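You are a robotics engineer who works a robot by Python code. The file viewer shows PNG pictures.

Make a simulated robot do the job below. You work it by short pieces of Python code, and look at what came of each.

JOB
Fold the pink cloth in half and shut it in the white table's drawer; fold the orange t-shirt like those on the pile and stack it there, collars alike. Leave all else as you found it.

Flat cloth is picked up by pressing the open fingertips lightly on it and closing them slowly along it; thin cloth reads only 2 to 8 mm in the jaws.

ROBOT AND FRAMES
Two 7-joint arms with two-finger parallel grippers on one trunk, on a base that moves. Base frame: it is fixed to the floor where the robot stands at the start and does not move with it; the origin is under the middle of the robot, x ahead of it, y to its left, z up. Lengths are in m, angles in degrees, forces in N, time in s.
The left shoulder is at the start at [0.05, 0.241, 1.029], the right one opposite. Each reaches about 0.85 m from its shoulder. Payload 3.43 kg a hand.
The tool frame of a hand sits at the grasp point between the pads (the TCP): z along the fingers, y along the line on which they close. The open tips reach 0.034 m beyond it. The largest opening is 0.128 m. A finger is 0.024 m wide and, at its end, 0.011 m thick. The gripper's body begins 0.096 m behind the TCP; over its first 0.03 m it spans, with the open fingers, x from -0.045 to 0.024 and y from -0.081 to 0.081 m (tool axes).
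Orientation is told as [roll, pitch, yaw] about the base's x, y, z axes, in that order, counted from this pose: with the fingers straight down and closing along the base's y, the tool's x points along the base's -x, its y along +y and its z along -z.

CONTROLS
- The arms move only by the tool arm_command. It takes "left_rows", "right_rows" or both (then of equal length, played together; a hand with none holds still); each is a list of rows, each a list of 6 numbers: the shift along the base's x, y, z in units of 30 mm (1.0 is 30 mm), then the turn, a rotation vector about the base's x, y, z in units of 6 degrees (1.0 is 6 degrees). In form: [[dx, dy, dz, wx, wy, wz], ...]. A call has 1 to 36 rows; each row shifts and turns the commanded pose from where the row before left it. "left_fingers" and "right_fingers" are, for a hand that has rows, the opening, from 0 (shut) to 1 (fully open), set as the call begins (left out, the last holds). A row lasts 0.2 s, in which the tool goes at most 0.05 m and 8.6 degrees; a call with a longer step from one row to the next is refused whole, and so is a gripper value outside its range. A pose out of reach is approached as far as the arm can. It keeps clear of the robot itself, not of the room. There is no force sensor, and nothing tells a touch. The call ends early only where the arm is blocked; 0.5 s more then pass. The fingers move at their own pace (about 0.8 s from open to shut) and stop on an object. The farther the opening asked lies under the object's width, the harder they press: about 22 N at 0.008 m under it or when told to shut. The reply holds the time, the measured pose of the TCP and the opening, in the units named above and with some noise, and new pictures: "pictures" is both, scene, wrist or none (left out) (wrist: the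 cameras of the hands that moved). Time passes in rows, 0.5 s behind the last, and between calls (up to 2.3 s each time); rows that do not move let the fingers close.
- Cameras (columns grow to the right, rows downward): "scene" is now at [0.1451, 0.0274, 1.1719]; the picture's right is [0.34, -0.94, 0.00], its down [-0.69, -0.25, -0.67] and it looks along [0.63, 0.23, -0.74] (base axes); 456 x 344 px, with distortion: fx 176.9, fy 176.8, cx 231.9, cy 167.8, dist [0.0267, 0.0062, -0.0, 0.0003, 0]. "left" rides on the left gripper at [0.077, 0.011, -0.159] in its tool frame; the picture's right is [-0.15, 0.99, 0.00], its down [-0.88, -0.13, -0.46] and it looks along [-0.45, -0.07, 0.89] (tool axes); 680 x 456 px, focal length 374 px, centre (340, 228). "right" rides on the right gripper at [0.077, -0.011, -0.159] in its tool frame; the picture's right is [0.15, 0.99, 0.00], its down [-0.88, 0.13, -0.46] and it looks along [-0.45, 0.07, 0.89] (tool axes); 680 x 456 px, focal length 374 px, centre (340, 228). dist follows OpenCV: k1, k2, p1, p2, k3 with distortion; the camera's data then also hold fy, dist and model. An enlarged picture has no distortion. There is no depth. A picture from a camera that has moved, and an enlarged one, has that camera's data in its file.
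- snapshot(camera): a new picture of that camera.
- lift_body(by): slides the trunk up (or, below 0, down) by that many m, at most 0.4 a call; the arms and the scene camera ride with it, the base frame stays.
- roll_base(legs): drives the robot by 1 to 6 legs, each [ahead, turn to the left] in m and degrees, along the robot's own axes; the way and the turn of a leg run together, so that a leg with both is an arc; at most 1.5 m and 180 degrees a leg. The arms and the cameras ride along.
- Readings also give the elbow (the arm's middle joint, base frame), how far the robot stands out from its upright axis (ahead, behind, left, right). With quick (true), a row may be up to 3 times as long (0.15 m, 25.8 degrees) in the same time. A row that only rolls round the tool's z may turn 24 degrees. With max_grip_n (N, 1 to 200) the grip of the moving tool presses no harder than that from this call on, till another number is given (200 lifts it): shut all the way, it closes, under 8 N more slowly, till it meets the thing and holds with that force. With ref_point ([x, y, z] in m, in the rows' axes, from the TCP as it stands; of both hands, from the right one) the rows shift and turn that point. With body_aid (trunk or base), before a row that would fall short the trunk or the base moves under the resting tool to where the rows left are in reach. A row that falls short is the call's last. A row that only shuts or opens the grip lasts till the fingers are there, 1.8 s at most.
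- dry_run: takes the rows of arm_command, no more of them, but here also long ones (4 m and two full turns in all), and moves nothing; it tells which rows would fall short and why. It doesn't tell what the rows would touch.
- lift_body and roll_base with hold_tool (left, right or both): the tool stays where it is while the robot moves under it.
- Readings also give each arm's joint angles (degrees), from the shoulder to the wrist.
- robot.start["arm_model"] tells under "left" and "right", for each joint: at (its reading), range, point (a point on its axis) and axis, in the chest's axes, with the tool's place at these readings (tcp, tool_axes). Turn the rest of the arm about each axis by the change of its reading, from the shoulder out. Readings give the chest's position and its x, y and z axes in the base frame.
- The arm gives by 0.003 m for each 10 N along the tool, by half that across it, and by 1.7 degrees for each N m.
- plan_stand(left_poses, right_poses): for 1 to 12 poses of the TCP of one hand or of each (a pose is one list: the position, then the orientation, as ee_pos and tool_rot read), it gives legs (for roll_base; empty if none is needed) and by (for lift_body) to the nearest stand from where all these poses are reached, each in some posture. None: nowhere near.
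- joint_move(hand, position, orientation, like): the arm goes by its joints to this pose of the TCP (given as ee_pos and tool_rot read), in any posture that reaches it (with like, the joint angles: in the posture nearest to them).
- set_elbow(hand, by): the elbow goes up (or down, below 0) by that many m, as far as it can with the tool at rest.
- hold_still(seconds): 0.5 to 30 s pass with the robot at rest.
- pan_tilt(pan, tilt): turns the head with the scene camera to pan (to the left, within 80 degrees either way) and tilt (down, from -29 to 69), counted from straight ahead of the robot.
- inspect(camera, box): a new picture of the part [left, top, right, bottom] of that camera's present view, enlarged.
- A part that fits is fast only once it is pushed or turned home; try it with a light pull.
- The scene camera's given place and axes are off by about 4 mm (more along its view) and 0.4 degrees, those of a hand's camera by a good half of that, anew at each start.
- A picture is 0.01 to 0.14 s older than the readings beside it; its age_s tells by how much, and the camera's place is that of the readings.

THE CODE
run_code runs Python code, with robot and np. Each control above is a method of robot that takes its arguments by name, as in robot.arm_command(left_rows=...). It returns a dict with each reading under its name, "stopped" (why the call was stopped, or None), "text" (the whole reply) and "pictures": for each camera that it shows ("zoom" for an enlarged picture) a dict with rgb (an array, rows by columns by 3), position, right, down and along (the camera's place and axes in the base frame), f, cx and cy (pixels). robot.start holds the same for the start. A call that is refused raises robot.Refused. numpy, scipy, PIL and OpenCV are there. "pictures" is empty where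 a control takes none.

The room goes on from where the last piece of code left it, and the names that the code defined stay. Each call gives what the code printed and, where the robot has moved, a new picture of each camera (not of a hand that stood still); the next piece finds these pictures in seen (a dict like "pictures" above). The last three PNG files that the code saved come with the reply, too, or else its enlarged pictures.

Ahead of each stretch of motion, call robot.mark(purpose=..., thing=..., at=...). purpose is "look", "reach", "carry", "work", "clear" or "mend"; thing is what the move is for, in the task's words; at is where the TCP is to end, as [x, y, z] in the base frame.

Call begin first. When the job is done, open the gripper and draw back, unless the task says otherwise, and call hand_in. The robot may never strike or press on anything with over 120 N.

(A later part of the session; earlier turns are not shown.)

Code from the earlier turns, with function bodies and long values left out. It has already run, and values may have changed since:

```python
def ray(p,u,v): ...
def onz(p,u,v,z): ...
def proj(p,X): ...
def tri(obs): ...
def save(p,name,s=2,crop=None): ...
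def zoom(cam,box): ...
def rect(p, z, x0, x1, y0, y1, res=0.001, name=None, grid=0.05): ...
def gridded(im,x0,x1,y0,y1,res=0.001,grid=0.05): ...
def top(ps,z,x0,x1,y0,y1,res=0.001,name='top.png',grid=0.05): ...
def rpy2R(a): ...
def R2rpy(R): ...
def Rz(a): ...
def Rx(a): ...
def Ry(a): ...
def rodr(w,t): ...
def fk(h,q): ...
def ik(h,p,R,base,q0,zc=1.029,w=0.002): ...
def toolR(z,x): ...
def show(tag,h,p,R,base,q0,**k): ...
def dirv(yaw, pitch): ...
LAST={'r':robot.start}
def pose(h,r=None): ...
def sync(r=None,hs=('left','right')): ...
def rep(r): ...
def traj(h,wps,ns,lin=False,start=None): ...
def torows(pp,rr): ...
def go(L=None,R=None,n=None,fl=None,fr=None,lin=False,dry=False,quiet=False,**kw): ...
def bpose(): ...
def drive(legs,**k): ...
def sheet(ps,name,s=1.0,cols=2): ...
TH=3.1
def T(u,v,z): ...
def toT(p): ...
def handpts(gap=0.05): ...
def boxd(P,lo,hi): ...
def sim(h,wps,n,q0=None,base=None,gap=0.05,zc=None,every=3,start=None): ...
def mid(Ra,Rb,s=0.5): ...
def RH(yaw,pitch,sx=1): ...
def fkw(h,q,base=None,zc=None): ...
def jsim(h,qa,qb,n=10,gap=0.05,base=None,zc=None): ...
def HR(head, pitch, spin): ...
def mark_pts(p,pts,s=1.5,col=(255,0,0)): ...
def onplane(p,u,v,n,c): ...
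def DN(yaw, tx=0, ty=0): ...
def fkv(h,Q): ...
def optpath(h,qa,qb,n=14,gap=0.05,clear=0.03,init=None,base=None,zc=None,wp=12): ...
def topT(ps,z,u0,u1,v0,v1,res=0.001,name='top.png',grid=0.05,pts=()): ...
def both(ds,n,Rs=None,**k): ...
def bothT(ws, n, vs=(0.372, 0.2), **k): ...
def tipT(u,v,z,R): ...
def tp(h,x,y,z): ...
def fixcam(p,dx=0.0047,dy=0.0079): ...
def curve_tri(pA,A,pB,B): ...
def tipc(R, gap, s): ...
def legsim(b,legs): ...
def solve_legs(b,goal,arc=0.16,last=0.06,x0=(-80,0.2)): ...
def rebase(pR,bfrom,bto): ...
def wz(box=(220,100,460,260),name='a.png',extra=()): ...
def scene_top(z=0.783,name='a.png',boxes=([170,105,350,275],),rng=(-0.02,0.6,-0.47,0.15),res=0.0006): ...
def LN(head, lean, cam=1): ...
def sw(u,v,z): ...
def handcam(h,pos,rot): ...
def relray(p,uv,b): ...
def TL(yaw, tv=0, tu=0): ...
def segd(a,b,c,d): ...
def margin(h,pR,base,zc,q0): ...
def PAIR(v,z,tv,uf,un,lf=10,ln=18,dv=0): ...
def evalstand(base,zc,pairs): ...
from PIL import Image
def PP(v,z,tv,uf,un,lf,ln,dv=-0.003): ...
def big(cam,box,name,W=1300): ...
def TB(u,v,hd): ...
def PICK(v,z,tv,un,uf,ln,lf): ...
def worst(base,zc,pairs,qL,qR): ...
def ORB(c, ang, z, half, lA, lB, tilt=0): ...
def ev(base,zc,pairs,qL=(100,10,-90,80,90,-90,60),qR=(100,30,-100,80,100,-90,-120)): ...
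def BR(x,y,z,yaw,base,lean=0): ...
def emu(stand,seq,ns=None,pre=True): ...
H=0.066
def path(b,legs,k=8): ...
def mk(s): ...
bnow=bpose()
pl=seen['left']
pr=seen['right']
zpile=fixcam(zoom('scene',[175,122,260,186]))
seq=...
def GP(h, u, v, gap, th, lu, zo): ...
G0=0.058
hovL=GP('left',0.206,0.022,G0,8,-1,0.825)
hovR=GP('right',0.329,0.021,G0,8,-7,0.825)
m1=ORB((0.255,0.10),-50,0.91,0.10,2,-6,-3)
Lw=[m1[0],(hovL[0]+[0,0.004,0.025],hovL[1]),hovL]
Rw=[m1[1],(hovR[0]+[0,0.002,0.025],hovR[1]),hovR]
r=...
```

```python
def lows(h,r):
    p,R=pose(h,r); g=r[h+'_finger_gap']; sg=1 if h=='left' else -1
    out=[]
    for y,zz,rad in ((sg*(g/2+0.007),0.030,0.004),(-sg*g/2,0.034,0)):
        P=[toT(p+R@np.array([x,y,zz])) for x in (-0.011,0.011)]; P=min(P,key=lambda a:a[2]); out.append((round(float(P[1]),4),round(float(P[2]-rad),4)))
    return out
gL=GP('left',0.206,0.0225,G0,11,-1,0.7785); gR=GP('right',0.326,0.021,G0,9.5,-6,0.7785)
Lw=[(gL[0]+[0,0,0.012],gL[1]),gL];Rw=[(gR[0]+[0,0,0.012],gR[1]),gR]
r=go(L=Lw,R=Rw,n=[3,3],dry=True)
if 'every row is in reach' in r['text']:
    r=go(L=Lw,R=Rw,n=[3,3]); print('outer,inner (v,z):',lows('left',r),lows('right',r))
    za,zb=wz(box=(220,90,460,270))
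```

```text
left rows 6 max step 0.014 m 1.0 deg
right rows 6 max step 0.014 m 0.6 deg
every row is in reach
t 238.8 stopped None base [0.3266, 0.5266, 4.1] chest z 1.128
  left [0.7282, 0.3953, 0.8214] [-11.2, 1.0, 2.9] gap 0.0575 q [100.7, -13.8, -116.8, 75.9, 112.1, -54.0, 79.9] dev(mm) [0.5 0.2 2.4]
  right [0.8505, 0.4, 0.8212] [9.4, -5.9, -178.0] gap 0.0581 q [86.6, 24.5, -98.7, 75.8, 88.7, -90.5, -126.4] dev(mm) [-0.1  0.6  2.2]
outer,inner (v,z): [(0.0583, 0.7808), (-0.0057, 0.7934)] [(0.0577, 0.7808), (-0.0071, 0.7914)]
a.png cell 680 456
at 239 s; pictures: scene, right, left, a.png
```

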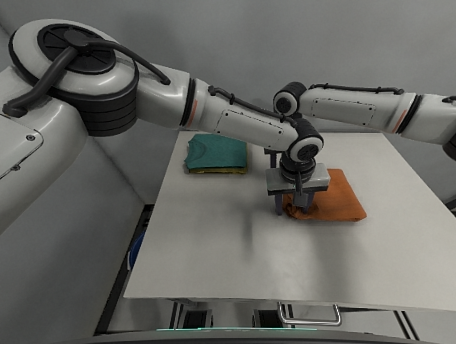

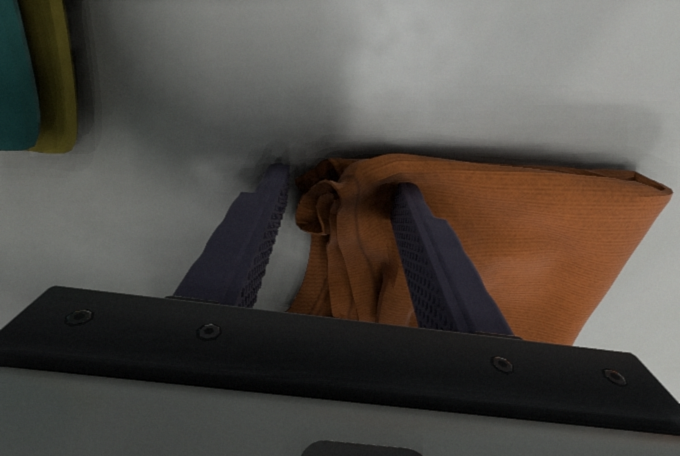

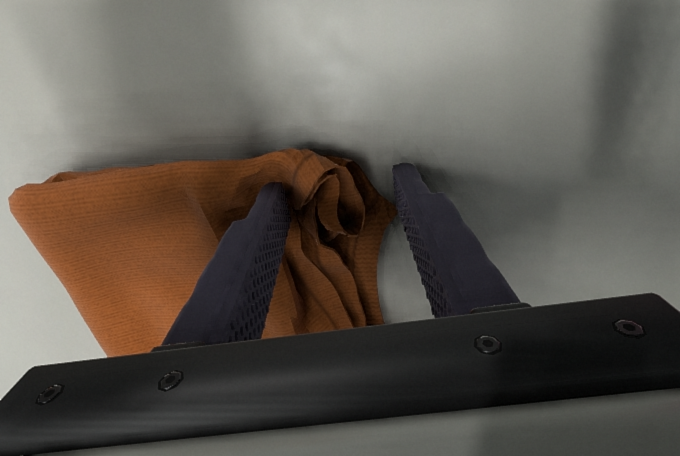

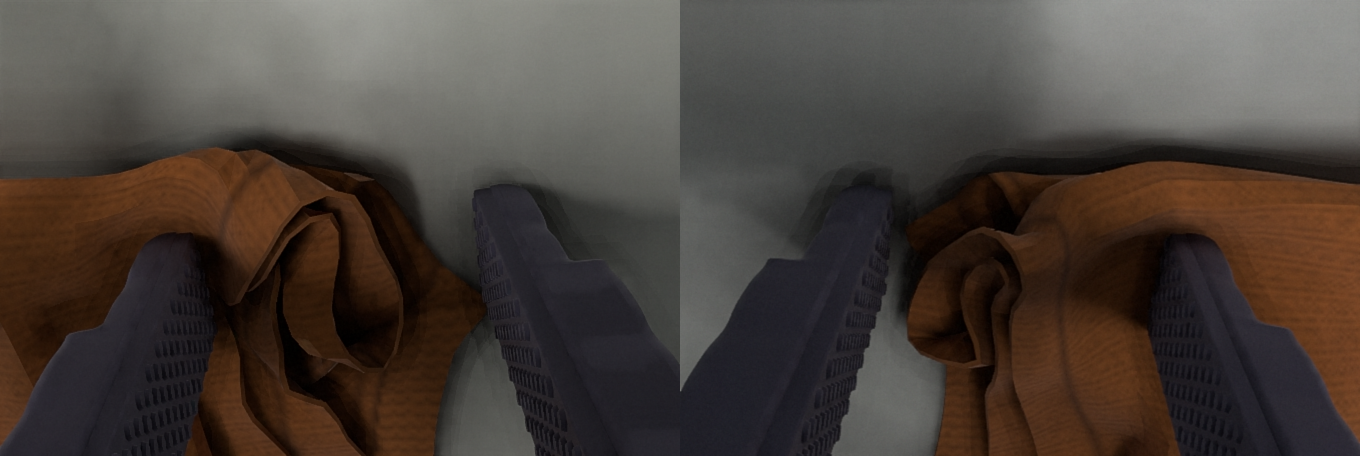

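```python
robot.mark(purpose='work',thing='orange t-shirt (pinch all layers)',at=[float(x) for x in gL[0]])
r=go(L=[GP('left',0.206,0.0225,0.042,13,-1,0.7788)],R=[GP('right',0.326,0.021,0.042,11,-6,0.7788)],n=2,fl=0.042,fr=0.042,max_grip_n=7.5); print(lows('left',r),lows('right',r))
za,zb=zoom('left',[220,90,460,270]),zoom('right',[220,90,460,270])
r=go(L=[GP('left',0.206,0.0225,0.027,17,-1,0.7788)],R=[GP('right',0.326,0.021,0.027,15,-6,0.7788)],n=2,fl=0.027,fr=0.027,max_grip_n=7.5); print(lows('left',r),lows('right',r))
zc_,zd_=zoom('left',[220,90,460,270]),zoom('right',[220,90,460,270])
sheet([za,zb,zc_,zd_],'a.png')
```

```text
t 240.4 stopped None base [0.3267, 0.5265, 4.1] chest z 1.1277
  left [0.7275, 0.3967, 0.8205] [-12.5, 0.8, 2.8] gap 0.0426 q [100.7, -12.5, -116.9, 77.8, 111.2, -52.2, 80.5] dev(mm) [-0.2  0.4  2. ]
  right [0.8508, 0.4013, 0.8206] [11.1, -5.6, -178.0] gap 0.0411 q [86.7, 23.3, -99.2, 75.4, 87.9, -91.3, -125.6] dev(mm) [0.2 1.1 2. ]
[(0.0517, 0.7809), (0.0024, 0.7918)] [(0.0496, 0.7809), (0.0016, 0.7903)]
t 241.9 stopped None base [0.3267, 0.5265, 4.1] chest z 1.1277
  left [0.7269, 0.3993, 0.8201] [-17.0, 0.7, 3.0] gap 0.0275 q [100.2, -8.8, -116.8, 82.0, 109.0, -47.2, 81.5] dev(mm) [-0.6  0.7  2.4]
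  right [0.8505, 0.4039, 0.8202] [15.0, -5.5, -178.3] gap 0.0251 q [87.0, 20.4, -100.5, 73.6, 86.7, -93.5, -124.3] dev(mm) [0.  1.4 2.1]
[(0.0443, 0.7812), (0.0101, 0.7915)] [(0.042, 0.7813), (0.01, 0.7897)]
a.png cell 680 456
at 242 s; pictures: scene, right, left, a.png
```

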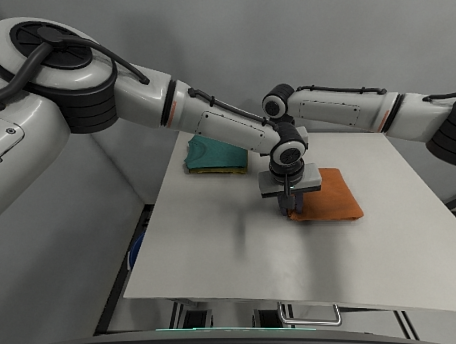

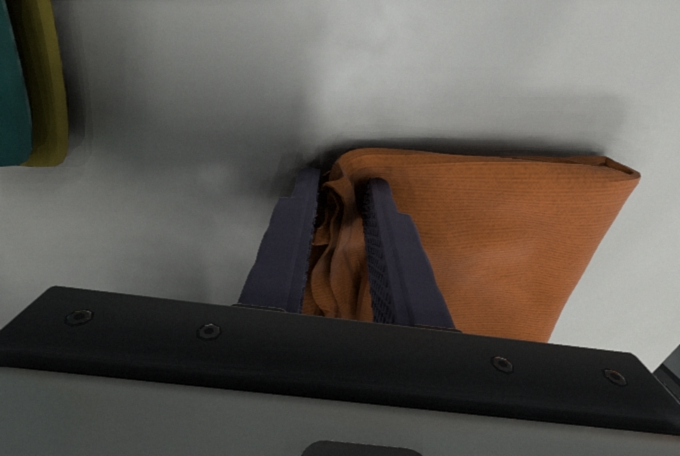

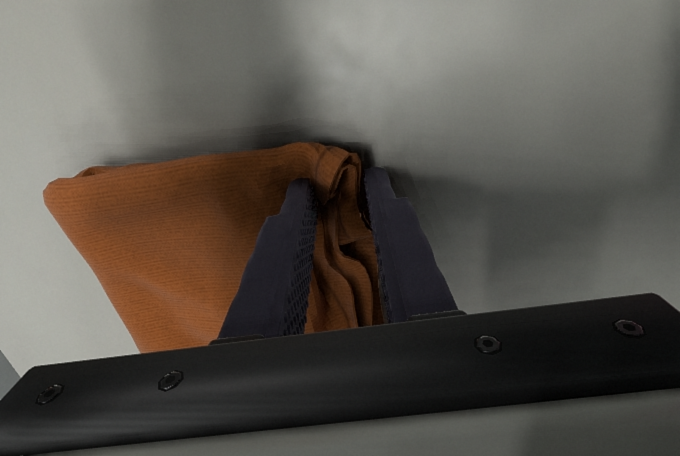

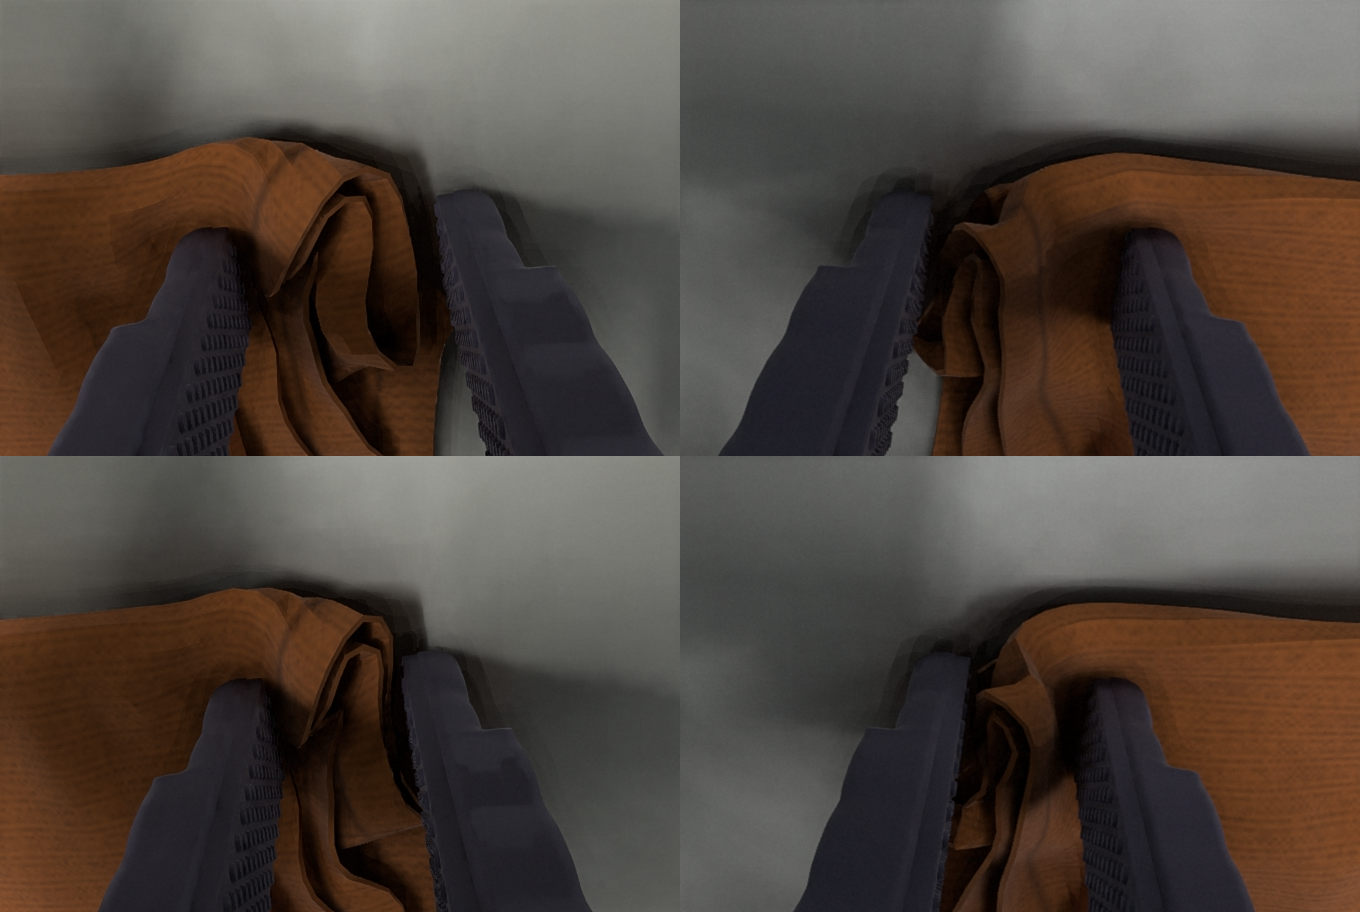

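```python
def bright(cam,box,name,W=1100,g=0.55):
    z_=zoom(cam,box); A=(255*(z_['rgb']/255.)**g).astype(np.uint8); im=Image.fromarray(A); im.resize((W,int(W*im.size[1]/im.size[0])),Image.LANCZOS).save(name); return z_
_=bright('left',[280,130,420,330],'a.png',700);_=bright('right',[270,130,410,330],'b.png',700);_=bright('scene',[270,185,350,235],'c.png')
```

```text
at 242 s; pictures: a.png, b.png, c.png
```

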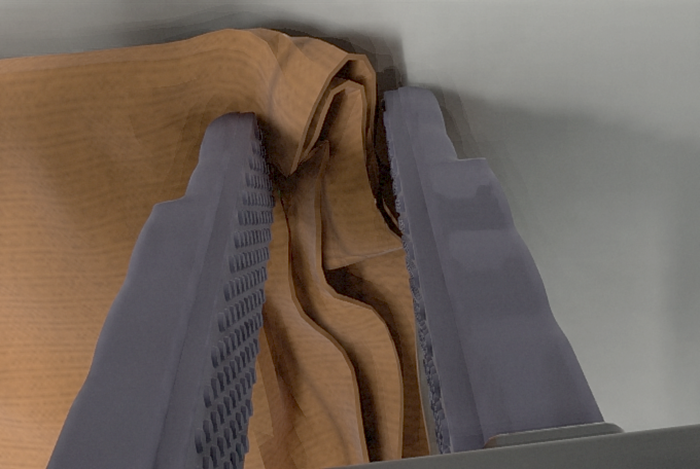

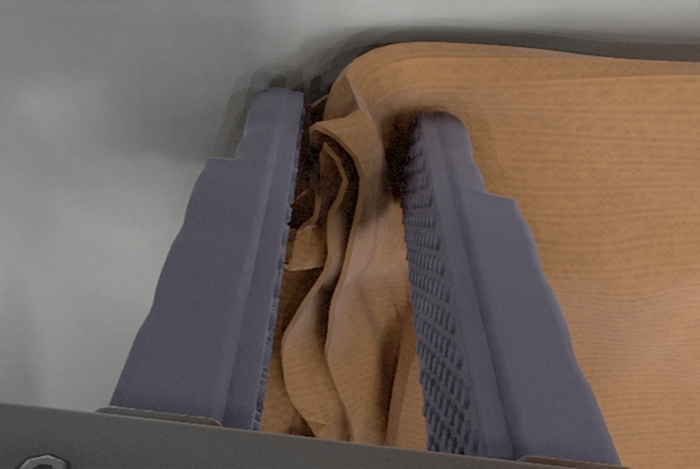

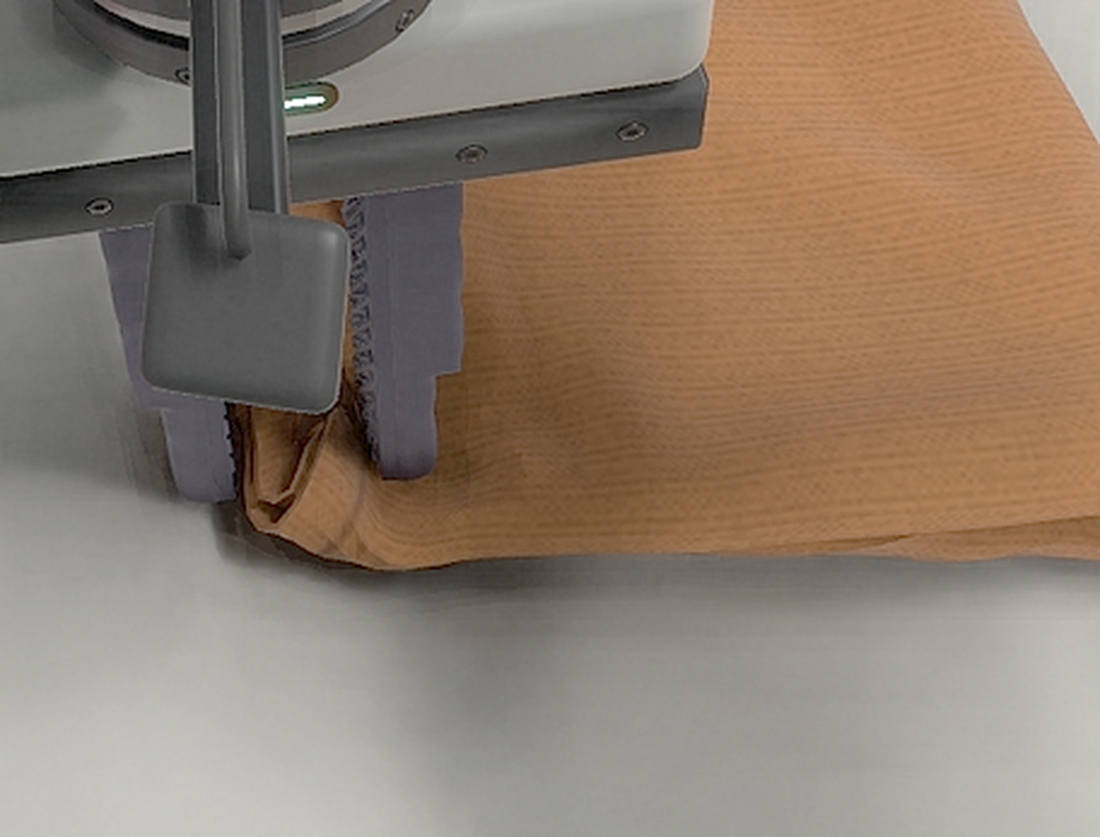

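```python
def gam(p,g=0.55):
    q=dict(p); q['rgb']=(255*(p['rgb']/255.)**g).astype(np.uint8); return q
zl=zoom('left',[280,130,420,330]); zr=zoom('right',[270,130,410,330])
topT(gam(zl),0.784,0.17,0.36,-0.02,0.08,0.0002,'a.png',grid=0.01);topT(gam(zr),0.784,0.17,0.36,-0.02,0.08,0.0002,'b.png',grid=0.01)
_=bright('left',[335,160,395,250],'c.png',700,0.45)
```

```text
at 242 s; pictures: a.png, b.png, c.png
```

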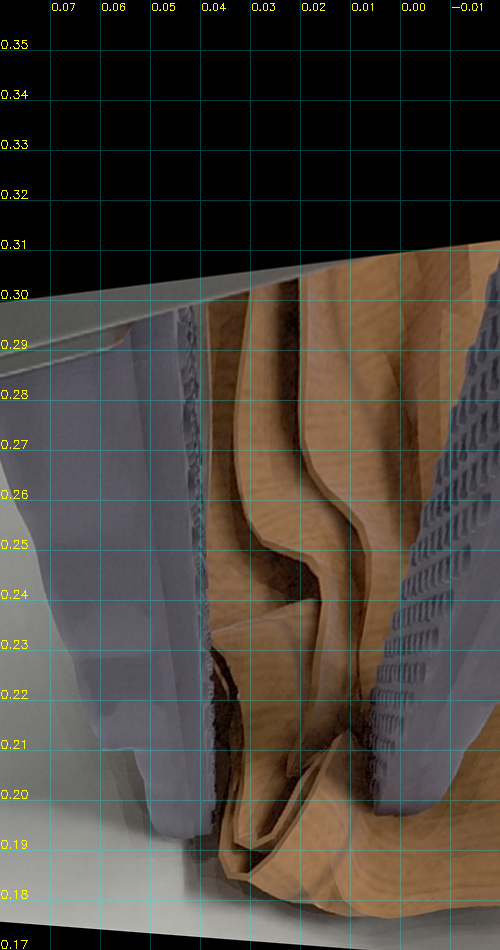

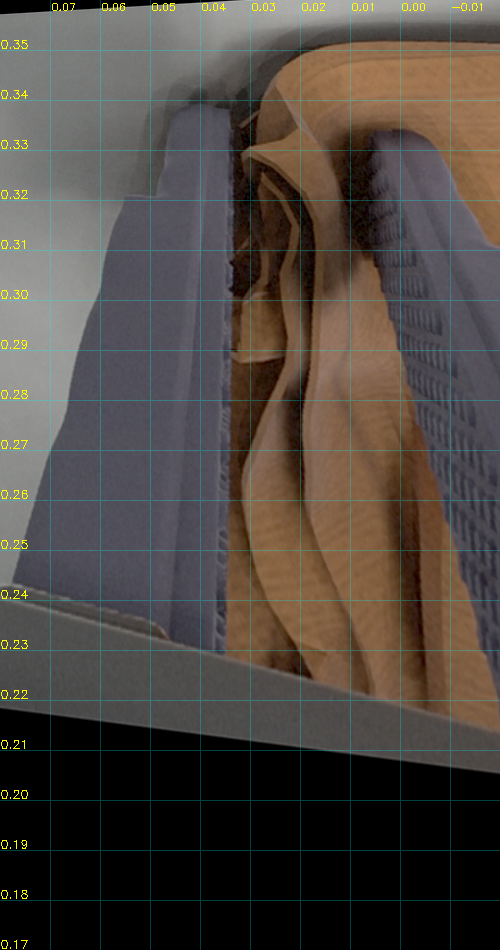

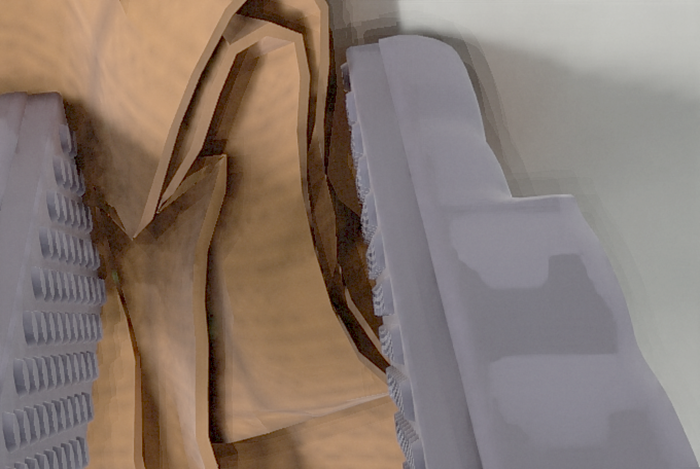

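```python
cL=GP('left',0.206,0.0225,0.016,20,-1,0.778); cR=GP('right',0.326,0.021,0.015,18,-6,0.778)
r=go(L=[cL],R=[cR],n=3,fl=0,fr=0,max_grip_n=7.5); print(lows('left',r),lows('right',r))
_=bright('left',[280,130,420,330],'a.png',700);_=bright('right',[270,130,410,330],'b.png',700);_=bright('scene',[270,185,350,235],'c.png')
```

```text
t 244.5 stopped None base [0.3267, 0.5266, 4.1] chest z 1.1278
  left [0.7271, 0.3997, 0.8184] [-20.3, 0.8, 2.9] gap 0.0122 q [99.2, -6.3, -116.8, 84.3, 107.4, -43.7, 81.5] dev(mm) [-0.3 -0.5  2.9]
  right [0.8508, 0.4047, 0.8193] [18.4, -5.6, -178.7] gap 0.0109 q [86.9, 17.7, -101.5, 71.4, 85.8, -95.7, -123.7] dev(mm) [0.4 0.5 3.3]
[(0.0354, 0.7816), (0.016, 0.7885)] [(0.034, 0.782), (0.0158, 0.7878)]
at 245 s; pictures: scene, right, left, a.png, b.png, c.png
```

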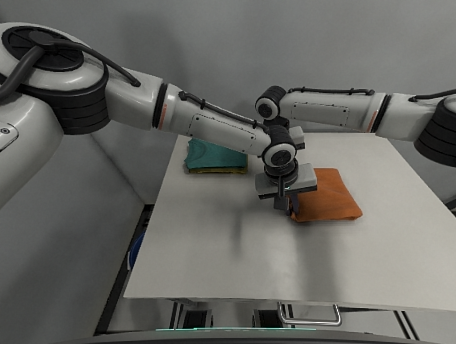

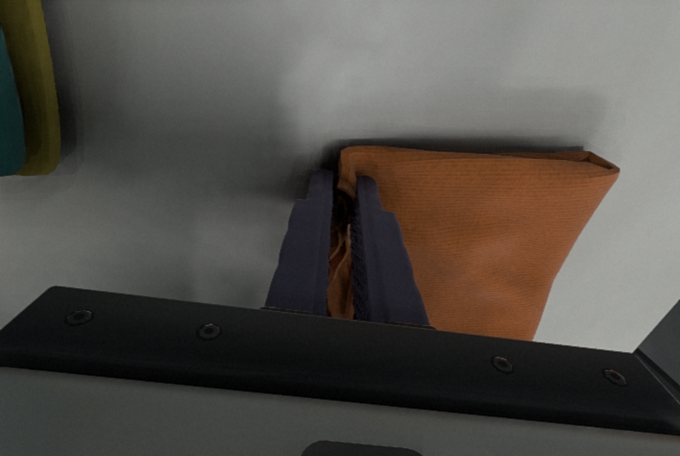

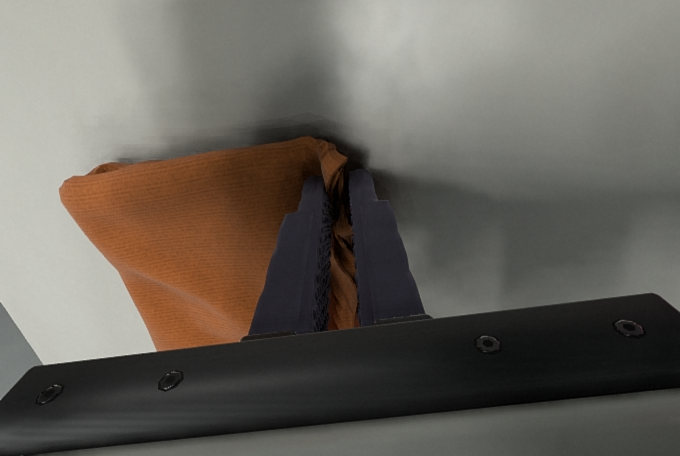

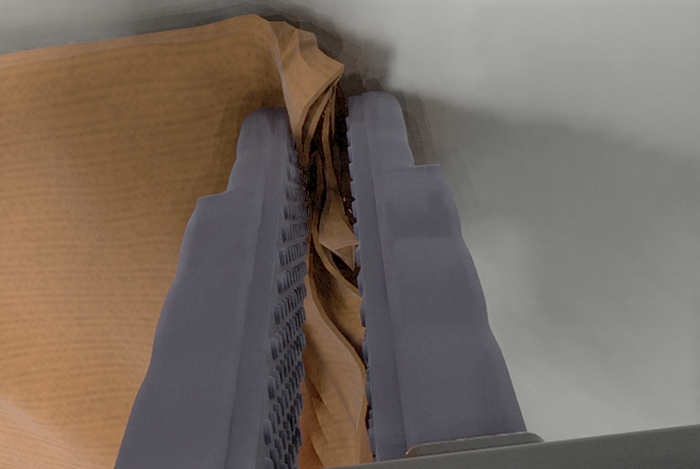

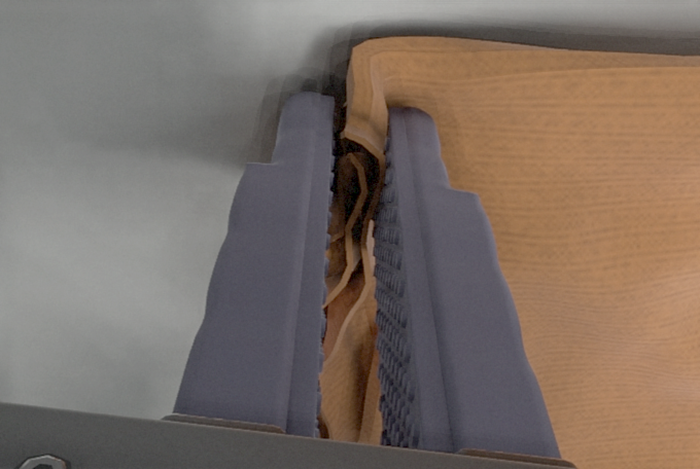

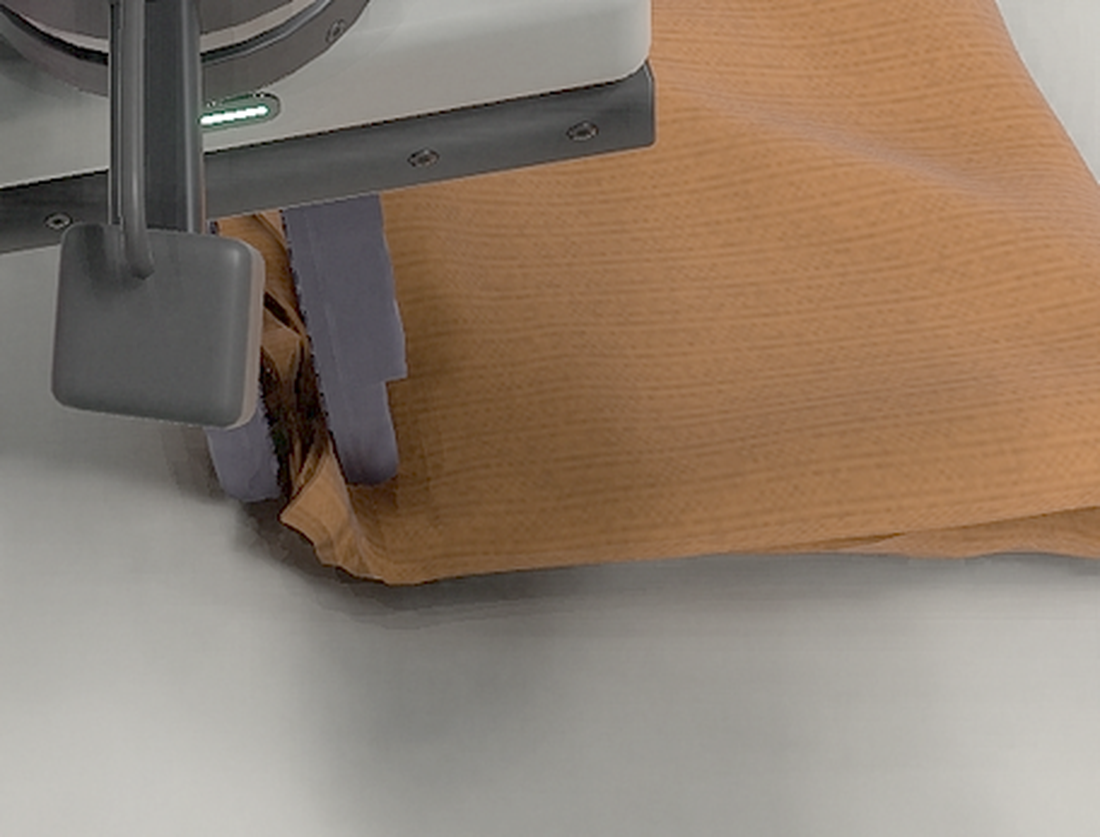

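```python
H=0.0605
robot.mark(purpose='carry',thing='orange t-shirt to the pile',at=[float(x) for x in ORB((0.425,0.315),-180,0.85,H,-17,-26,5)[0][0]])
l1=ORB((0.266,0.022),0,0.865,H,-2,-8,-16)
r=go(L=[(cL[0]+[0,0,0.002],None),l1[0]],R=[(cR[0]+[0,0,0.002],None),l1[1]],n=[2,5],fl=0,fr=0,max_grip_n=20)
_=bright('left',[150,90,480,330],'a.png',900);_=bright('right',[220,90,550,330],'b.png',900);_=bright('scene',[265,150,375,235],'c.png')
```

```text
t 246.6 stopped None base [0.3267, 0.5266, 4.1] chest z 1.1272
  left [0.7282, 0.397, 0.8979] [-16.0, 2.0, 2.7] gap 0.0065 q [107.5, -7.3, -110.1, 81.6, 117.0, -56.2, 78.5] dev(mm) [ 0.5 -0.5  0.2]
  right [0.8516, 0.4042, 0.8975] [16.1, -7.5, -179.1] gap 0.0052 q [94.4, 19.6, -98.2, 72.3, 92.9, -102.4, -125.7] dev(mm) [-0.5  0.1  0.1]
at 247 s; pictures: scene, right, left, a.png, b.png, c.png
```

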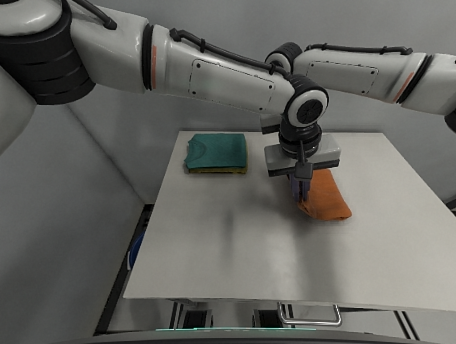

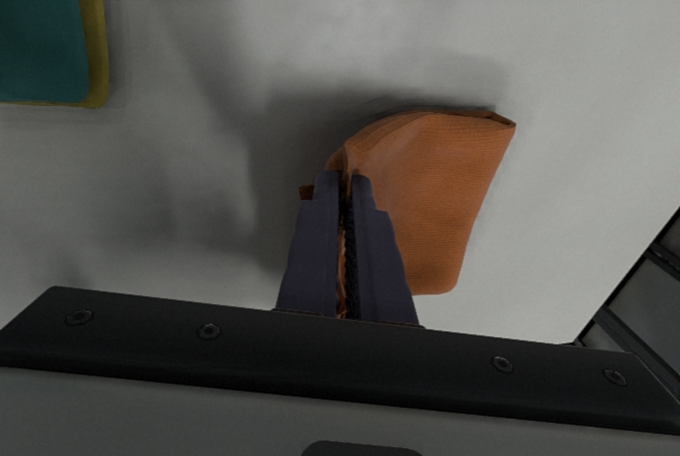

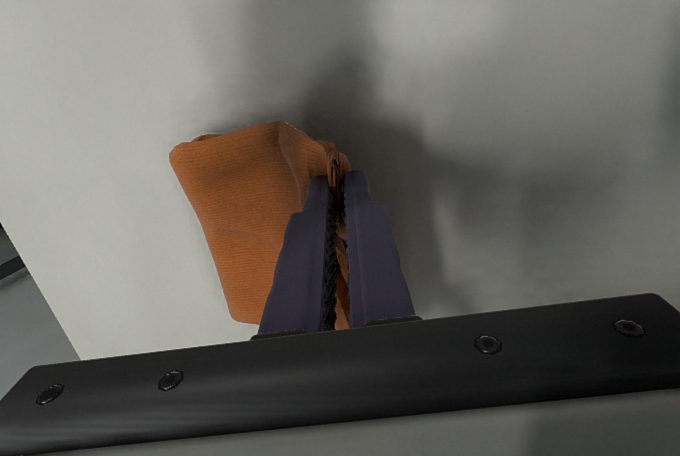

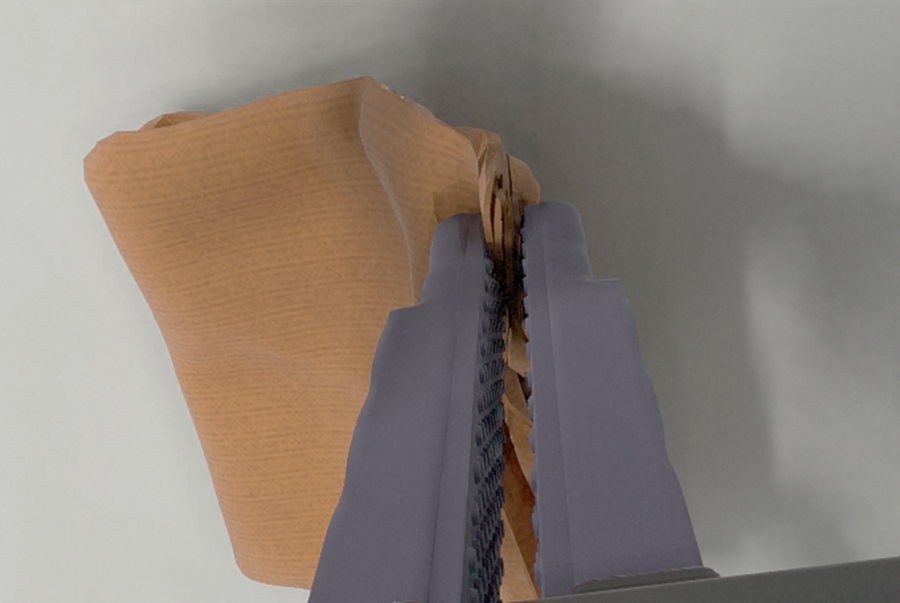

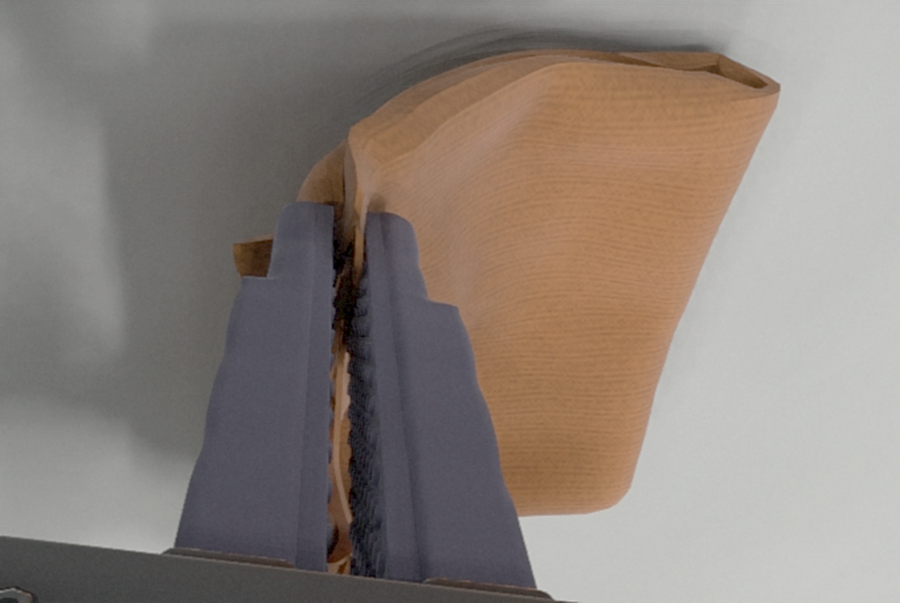

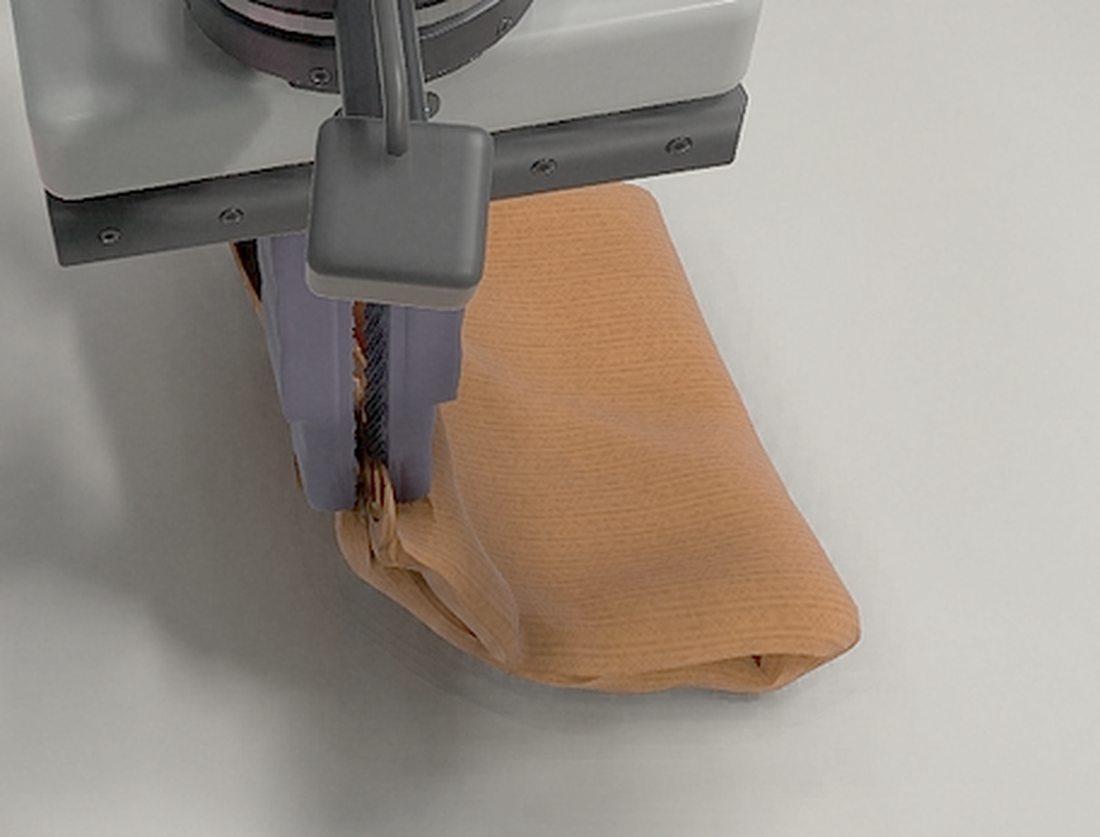

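```python
seq=[ORB((0.266,0.018),0,0.95,H,-2,-9,-10),ORB((0.268,0.035),-15,1.01,H,-3,-10,-5),ORB((0.28,0.065),-52,1.025,H,-4,-11),ORB((0.30,0.095),-90,1.03,H,-6,-13)]
ns=[5,5,6,6]
r=go(L=[s_[0] for s_ in seq],R=[s_[1] for s_ in seq],n=ns,dry=True)
if 'every row is in reach' in r['text']:
    r=go(L=[s_[0] for s_ in seq],R=[s_[1] for s_ in seq],n=ns)
    zs=big('scene',[190,70,350,230],'a.png',900)
```

```text
left rows 22 max step 0.020 m 6.3 deg
right rows 22 max step 0.019 m 6.3 deg
every row is in reach
t 251.9 stopped None base [0.3266, 0.5266, 4.1] chest z 1.1272
  left [0.8147, 0.5232, 1.0636] [-0.1, 5.9, -87.0] gap 0.0063 q [114.1, -7.1, -95.0, 54.0, 111.1, -102.8, -30.2] dev(mm) [ 0.4  0.3 -0.2]
  right [0.8207, 0.3987, 1.063] [0.0, -13.0, 93.3] gap 0.0052 q [116.1, 41.1, -97.4, 89.2, 117.9, -90.2, -39.6] dev(mm) [-0.4  0.7 -0.1]
at 252 s; pictures: scene, right, left, a.png
```

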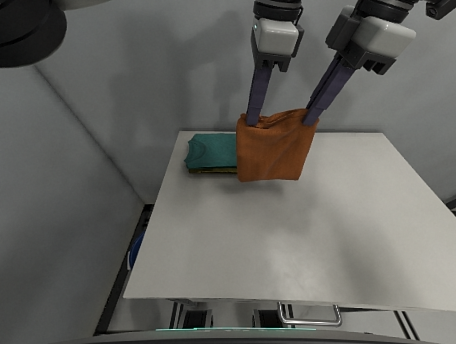

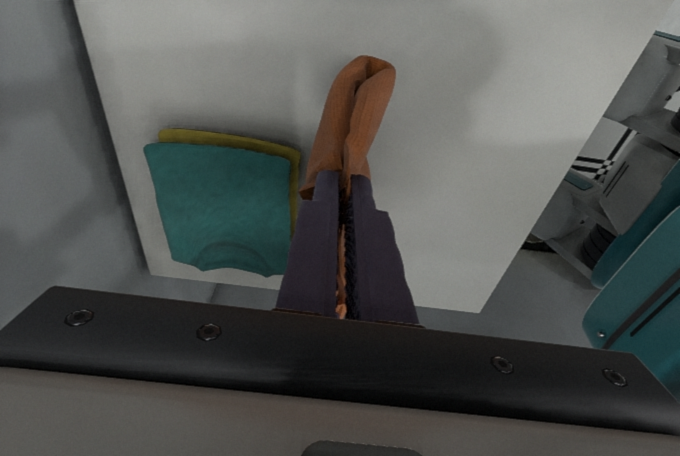

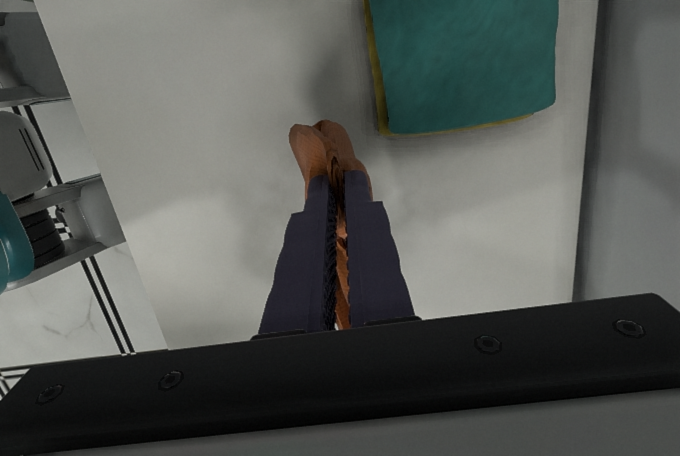

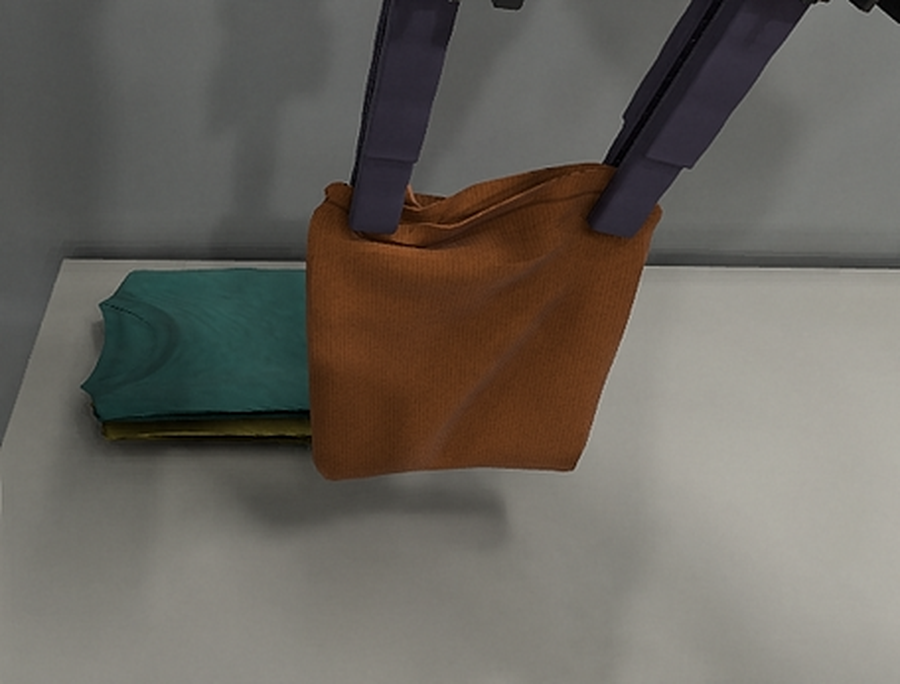

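```python
zf=fixcam(zs); k=zs['rgb'].shape[1]/900
def onu(p,x,y,u):
    o,d=ray(p,x,y); o2=toT(o); d2=Rz(-TH)@d; return o2+d2*(u-o2[0])/d2[0]
for nm,(x,y) in dict(botL=(330,480),botM=(450,469),botR=(572,471),sideL=(308,250),sideR=(660,212),tipL=(376,232),tipR=(612,231)).items():
    print(nm,onu(zf,x*k,y*k,0.29).round(3))
X,e=tri([(zf,572*k,468*k),(seen['right'],380,60)]); print('botR',toT(X).round(3),e)
X,e=tri([(zf,326*k,476*k),(seen['left'],322,121)]); print('botL',toT(X).round(3),e)
```

```text
botL [0.29  0.169 0.809]
botM [0.29  0.083 0.826]
botR [ 0.29  -0.004  0.826]
sideL [0.29  0.188 1.017]
sideR [0.29  0.013 1.043]
tipL [0.29  0.153 1.029]
tipR [0.29  0.033 1.031]
botR [0.272 0.009 0.855] [0.0017, 0.0017]
botL [0.281 0.175 0.826] [0.0028, 0.0028]
at 252 s; pictures: none, as the robot has not moved
```

```python
def LAY(v,z,th,lf,ln,uc=0.422,dv=0.005,dz=0.0):
    return (tipT(uc+H,v+dv,z+dz,TL(-180,-th,lf)),tipT(uc-H,v,z,TL(0,-th,ln)))
seq=[ORB((0.335,0.118),-122,1.037,H,-11,-18,4),ORB((0.385,0.14),-155,1.038,H,-17,-24,10),LAY(0.155,1.026,15,21,28,0.42,0.003,0.008)]
ns=[6,6,6]
ev(bnow,1.128,seq,qL=LAST['r']['left_joint angles'],qR=LAST['r']['right_joint angles'])
r=go(L=[s_[0] for s_ in seq],R=[s_[1] for s_ in seq],n=ns,dry=True)
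if 'every row is in reach' in r['text']:
    r=go(L=[s_[0] for s_ in seq],R=[s_[1] for s_ in seq],n=ns)
    zs=big('scene',[170,80,290,200],'a.png',900)
```

```text
L [114  -8 -97  48 103 -99 -69] 0.574 0.000  R [ 121   41 -100  102  110  -78    2] 0.416 0.000 sep 0.148
   L [ 112   -4  -96   47   97  -85 -104] 0.575 0.000  R [ 126   26 -105  103   97  -77   49] 0.412 0.000 sep 0.138
   L [ 107    0  -92   44   98  -76 -134] 0.581 0.000  R [ 125    5 -110   86   95  -85   73] 0.475 0.000 sep 0.100
left rows 18 max step 0.012 m 5.6 deg
right rows 18 max step 0.011 m 5.6 deg
every row is in reach
t 256.9 stopped None base [0.3267, 0.5266, 4.1] chest z 1.1276
  left [0.9819, 0.5468, 1.0642] [16.0, 20.1, -171.2] gap 0.0062 q [105.8, -1.2, -89.6, 41.8, 96.8, -76.6, -134.2] dev(mm) [ 0.3  0.5 -0.5]
  right [0.857, 0.537, 1.0549] [-17.1, -26.9, 11.0] gap 0.0051 q [126.5, 5.0, -111.6, 86.3, 97.0, -83.7, 72.7] dev(mm) [-0.2  0.9 -0.1]
at 257 s; pictures: scene, right, left, a.png
```

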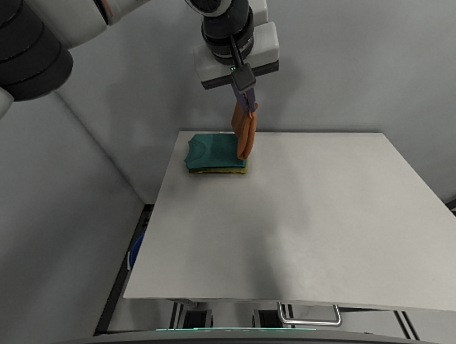

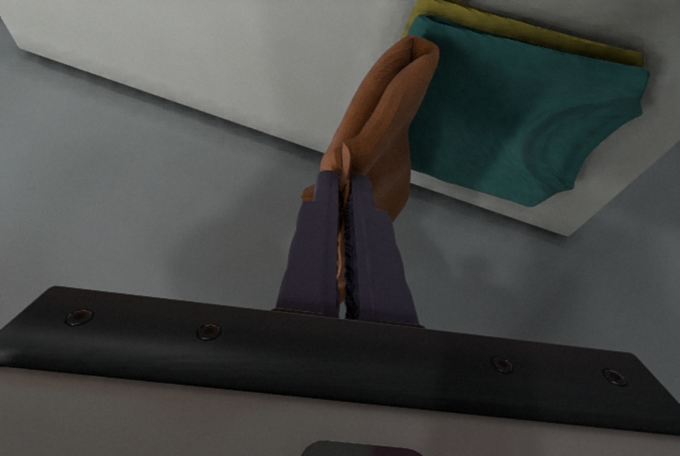

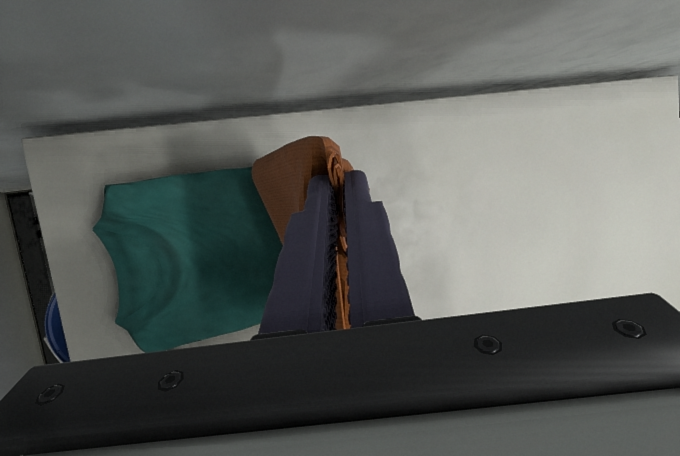

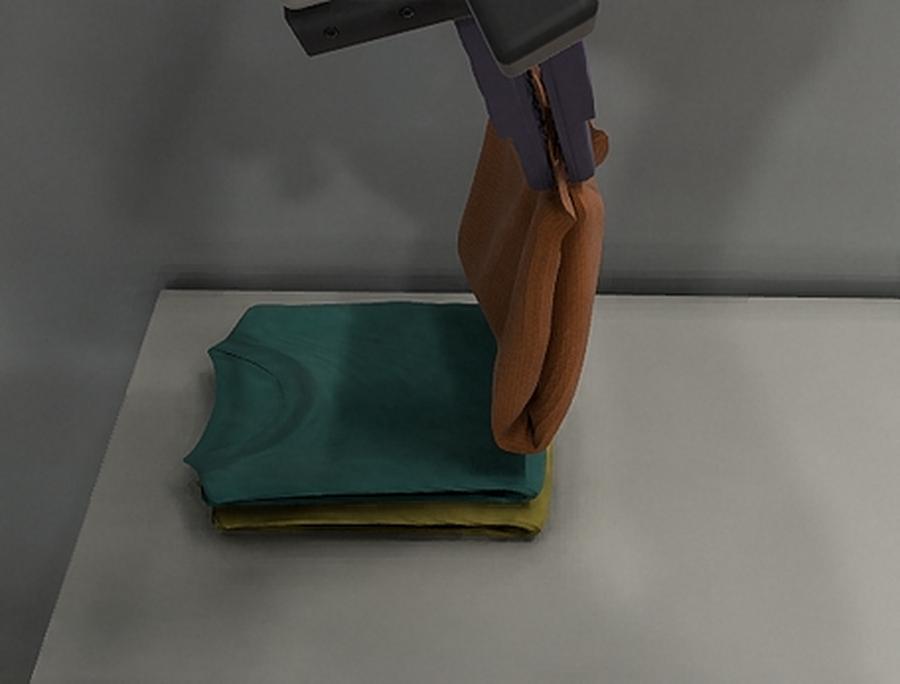

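```python
zf=fixcam(zs); k=zs['rgb'].shape[1]/900
X,e=tri([(zf,524*k,450*k),(seen['right'],414,38)]); print('near bottom',toT(X).round(3),e)
X,e=tri([(zf,459*k,250*k),(seen['left'],253,163)]); print('far bottom (+v side)',toT(X).round(3),e)
zl=big('left',[230,120,370,260],'a.png',800); zr=big('right',[300,10,470,230],'b.png',700)
print(toT(seen['left']['position']).round(3),toT(seen['right']['position']).round(3))
for zz in (0.84,0.86): print(zz,toT(onz(seen['left'],253,163,zz)).round(3),toT(onz(seen['right'],414,38,zz)).round(3))
```

```text
near bottom [0.353 0.162 0.851] [0.0033, 0.0033]
far bottom (+v side) [0.518 0.204 0.865] [0.0013, 0.0013]
[0.483 0.201 1.237] [0.201 0.18  1.159]
0.84 [0.521 0.203 0.84 ] [0.359 0.157 0.84 ]
0.86 [0.519 0.203 0.86 ] [0.349 0.159 0.86 ]
at 258 s; pictures: a.png, b.png
```

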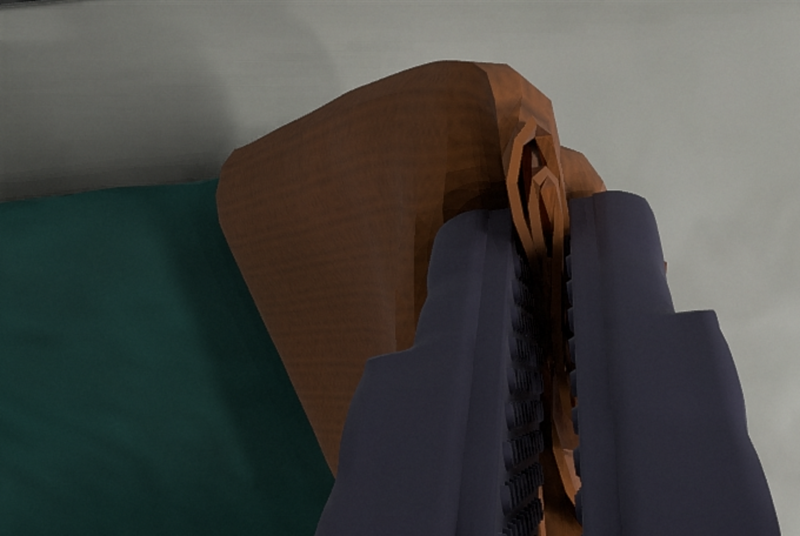

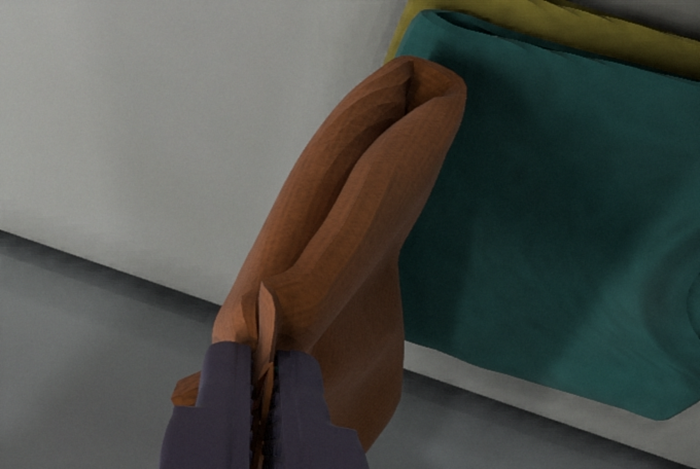

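```python
def LAY2(vr,zr,vl,zl,th,lf,ln,uc=0.416):
    return (tipT(uc+H,vl,zl,TL(-180,-th,lf)),tipT(uc-H,vr,zr,TL(0,-th,ln)))
lay=[LAY2(0.132,1.017,0.124,1.028,19,21,28),LAY2(0.135,0.998,0.129,1.009,20,21,28),LAY2(0.165,0.993,0.165,1.005,21,20,27,0.417),LAY2(0.207,0.983,0.211,0.996,21,19,27,0.418),LAY2(0.262,0.948,0.271,0.958,17,18,26,0.42)]
ns=[3,3,3,3,5]
tail=[LAY2(0.303,0.895,0.313,0.90,11,17,26,0.422),LAY2(0.320,0.852,0.328,0.853,8,16,26,0.423)]
r=go(L=[s_[0] for s_ in lay+tail],R=[s_[1] for s_ in lay+tail],n=ns+[5,5],dry=True)
r=go(L=[s_[0] for s_ in lay],R=[s_[1] for s_ in lay],n=ns,dry=True)
if 'every row is in reach' in r['text']:
    r=go(L=[s_[0] for s_ in lay],R=[s_[1] for s_ in lay],n=ns)
    zs=big('scene',[165,95,275,190],'a.png',1000)
```

```text
left rows 27 max step 0.016 m 1.3 deg
right rows 27 max step 0.015 m 1.3 deg
right hand would fall short: row 25 (row 25: the arm would meet the robot's body; short by 0.009 m and 1.0 degrees; no clear posture reaches the last pose from here; it does with the base 0.1 m ahead and 0.0 to the left; it does with the tool turned by [9.0, 12.0, 3.0] degrees about the base axes; with body_aid the robot looks for a place from which the rows are in reach)
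left rows 17 max step 0.016 m 1.3 deg
right rows 17 max step 0.015 m 1.3 deg
every row is in reach
t 261.9 stopped None base [0.3267, 0.5266, 4.1] chest z 1.1277
  left [0.9776, 0.6604, 0.9882] [17.8, 17.1, -171.5] gap 0.0061 q [98.4, 19.1, -90.8, 58.8, 97.3, -71.3, -138.7] dev(mm) [ 0.5 -0.1 -0.7]
  right [0.8523, 0.6439, 0.9769] [-18.7, -24.8, 11.4] gap 0.0051 q [107.2, -14.2, -102.9, 63.8, 83.4, -92.0, 73.3] dev(mm) [-0.1 -0.3 -0.3]
at 262 s; pictures: scene, right, left, a.png
```

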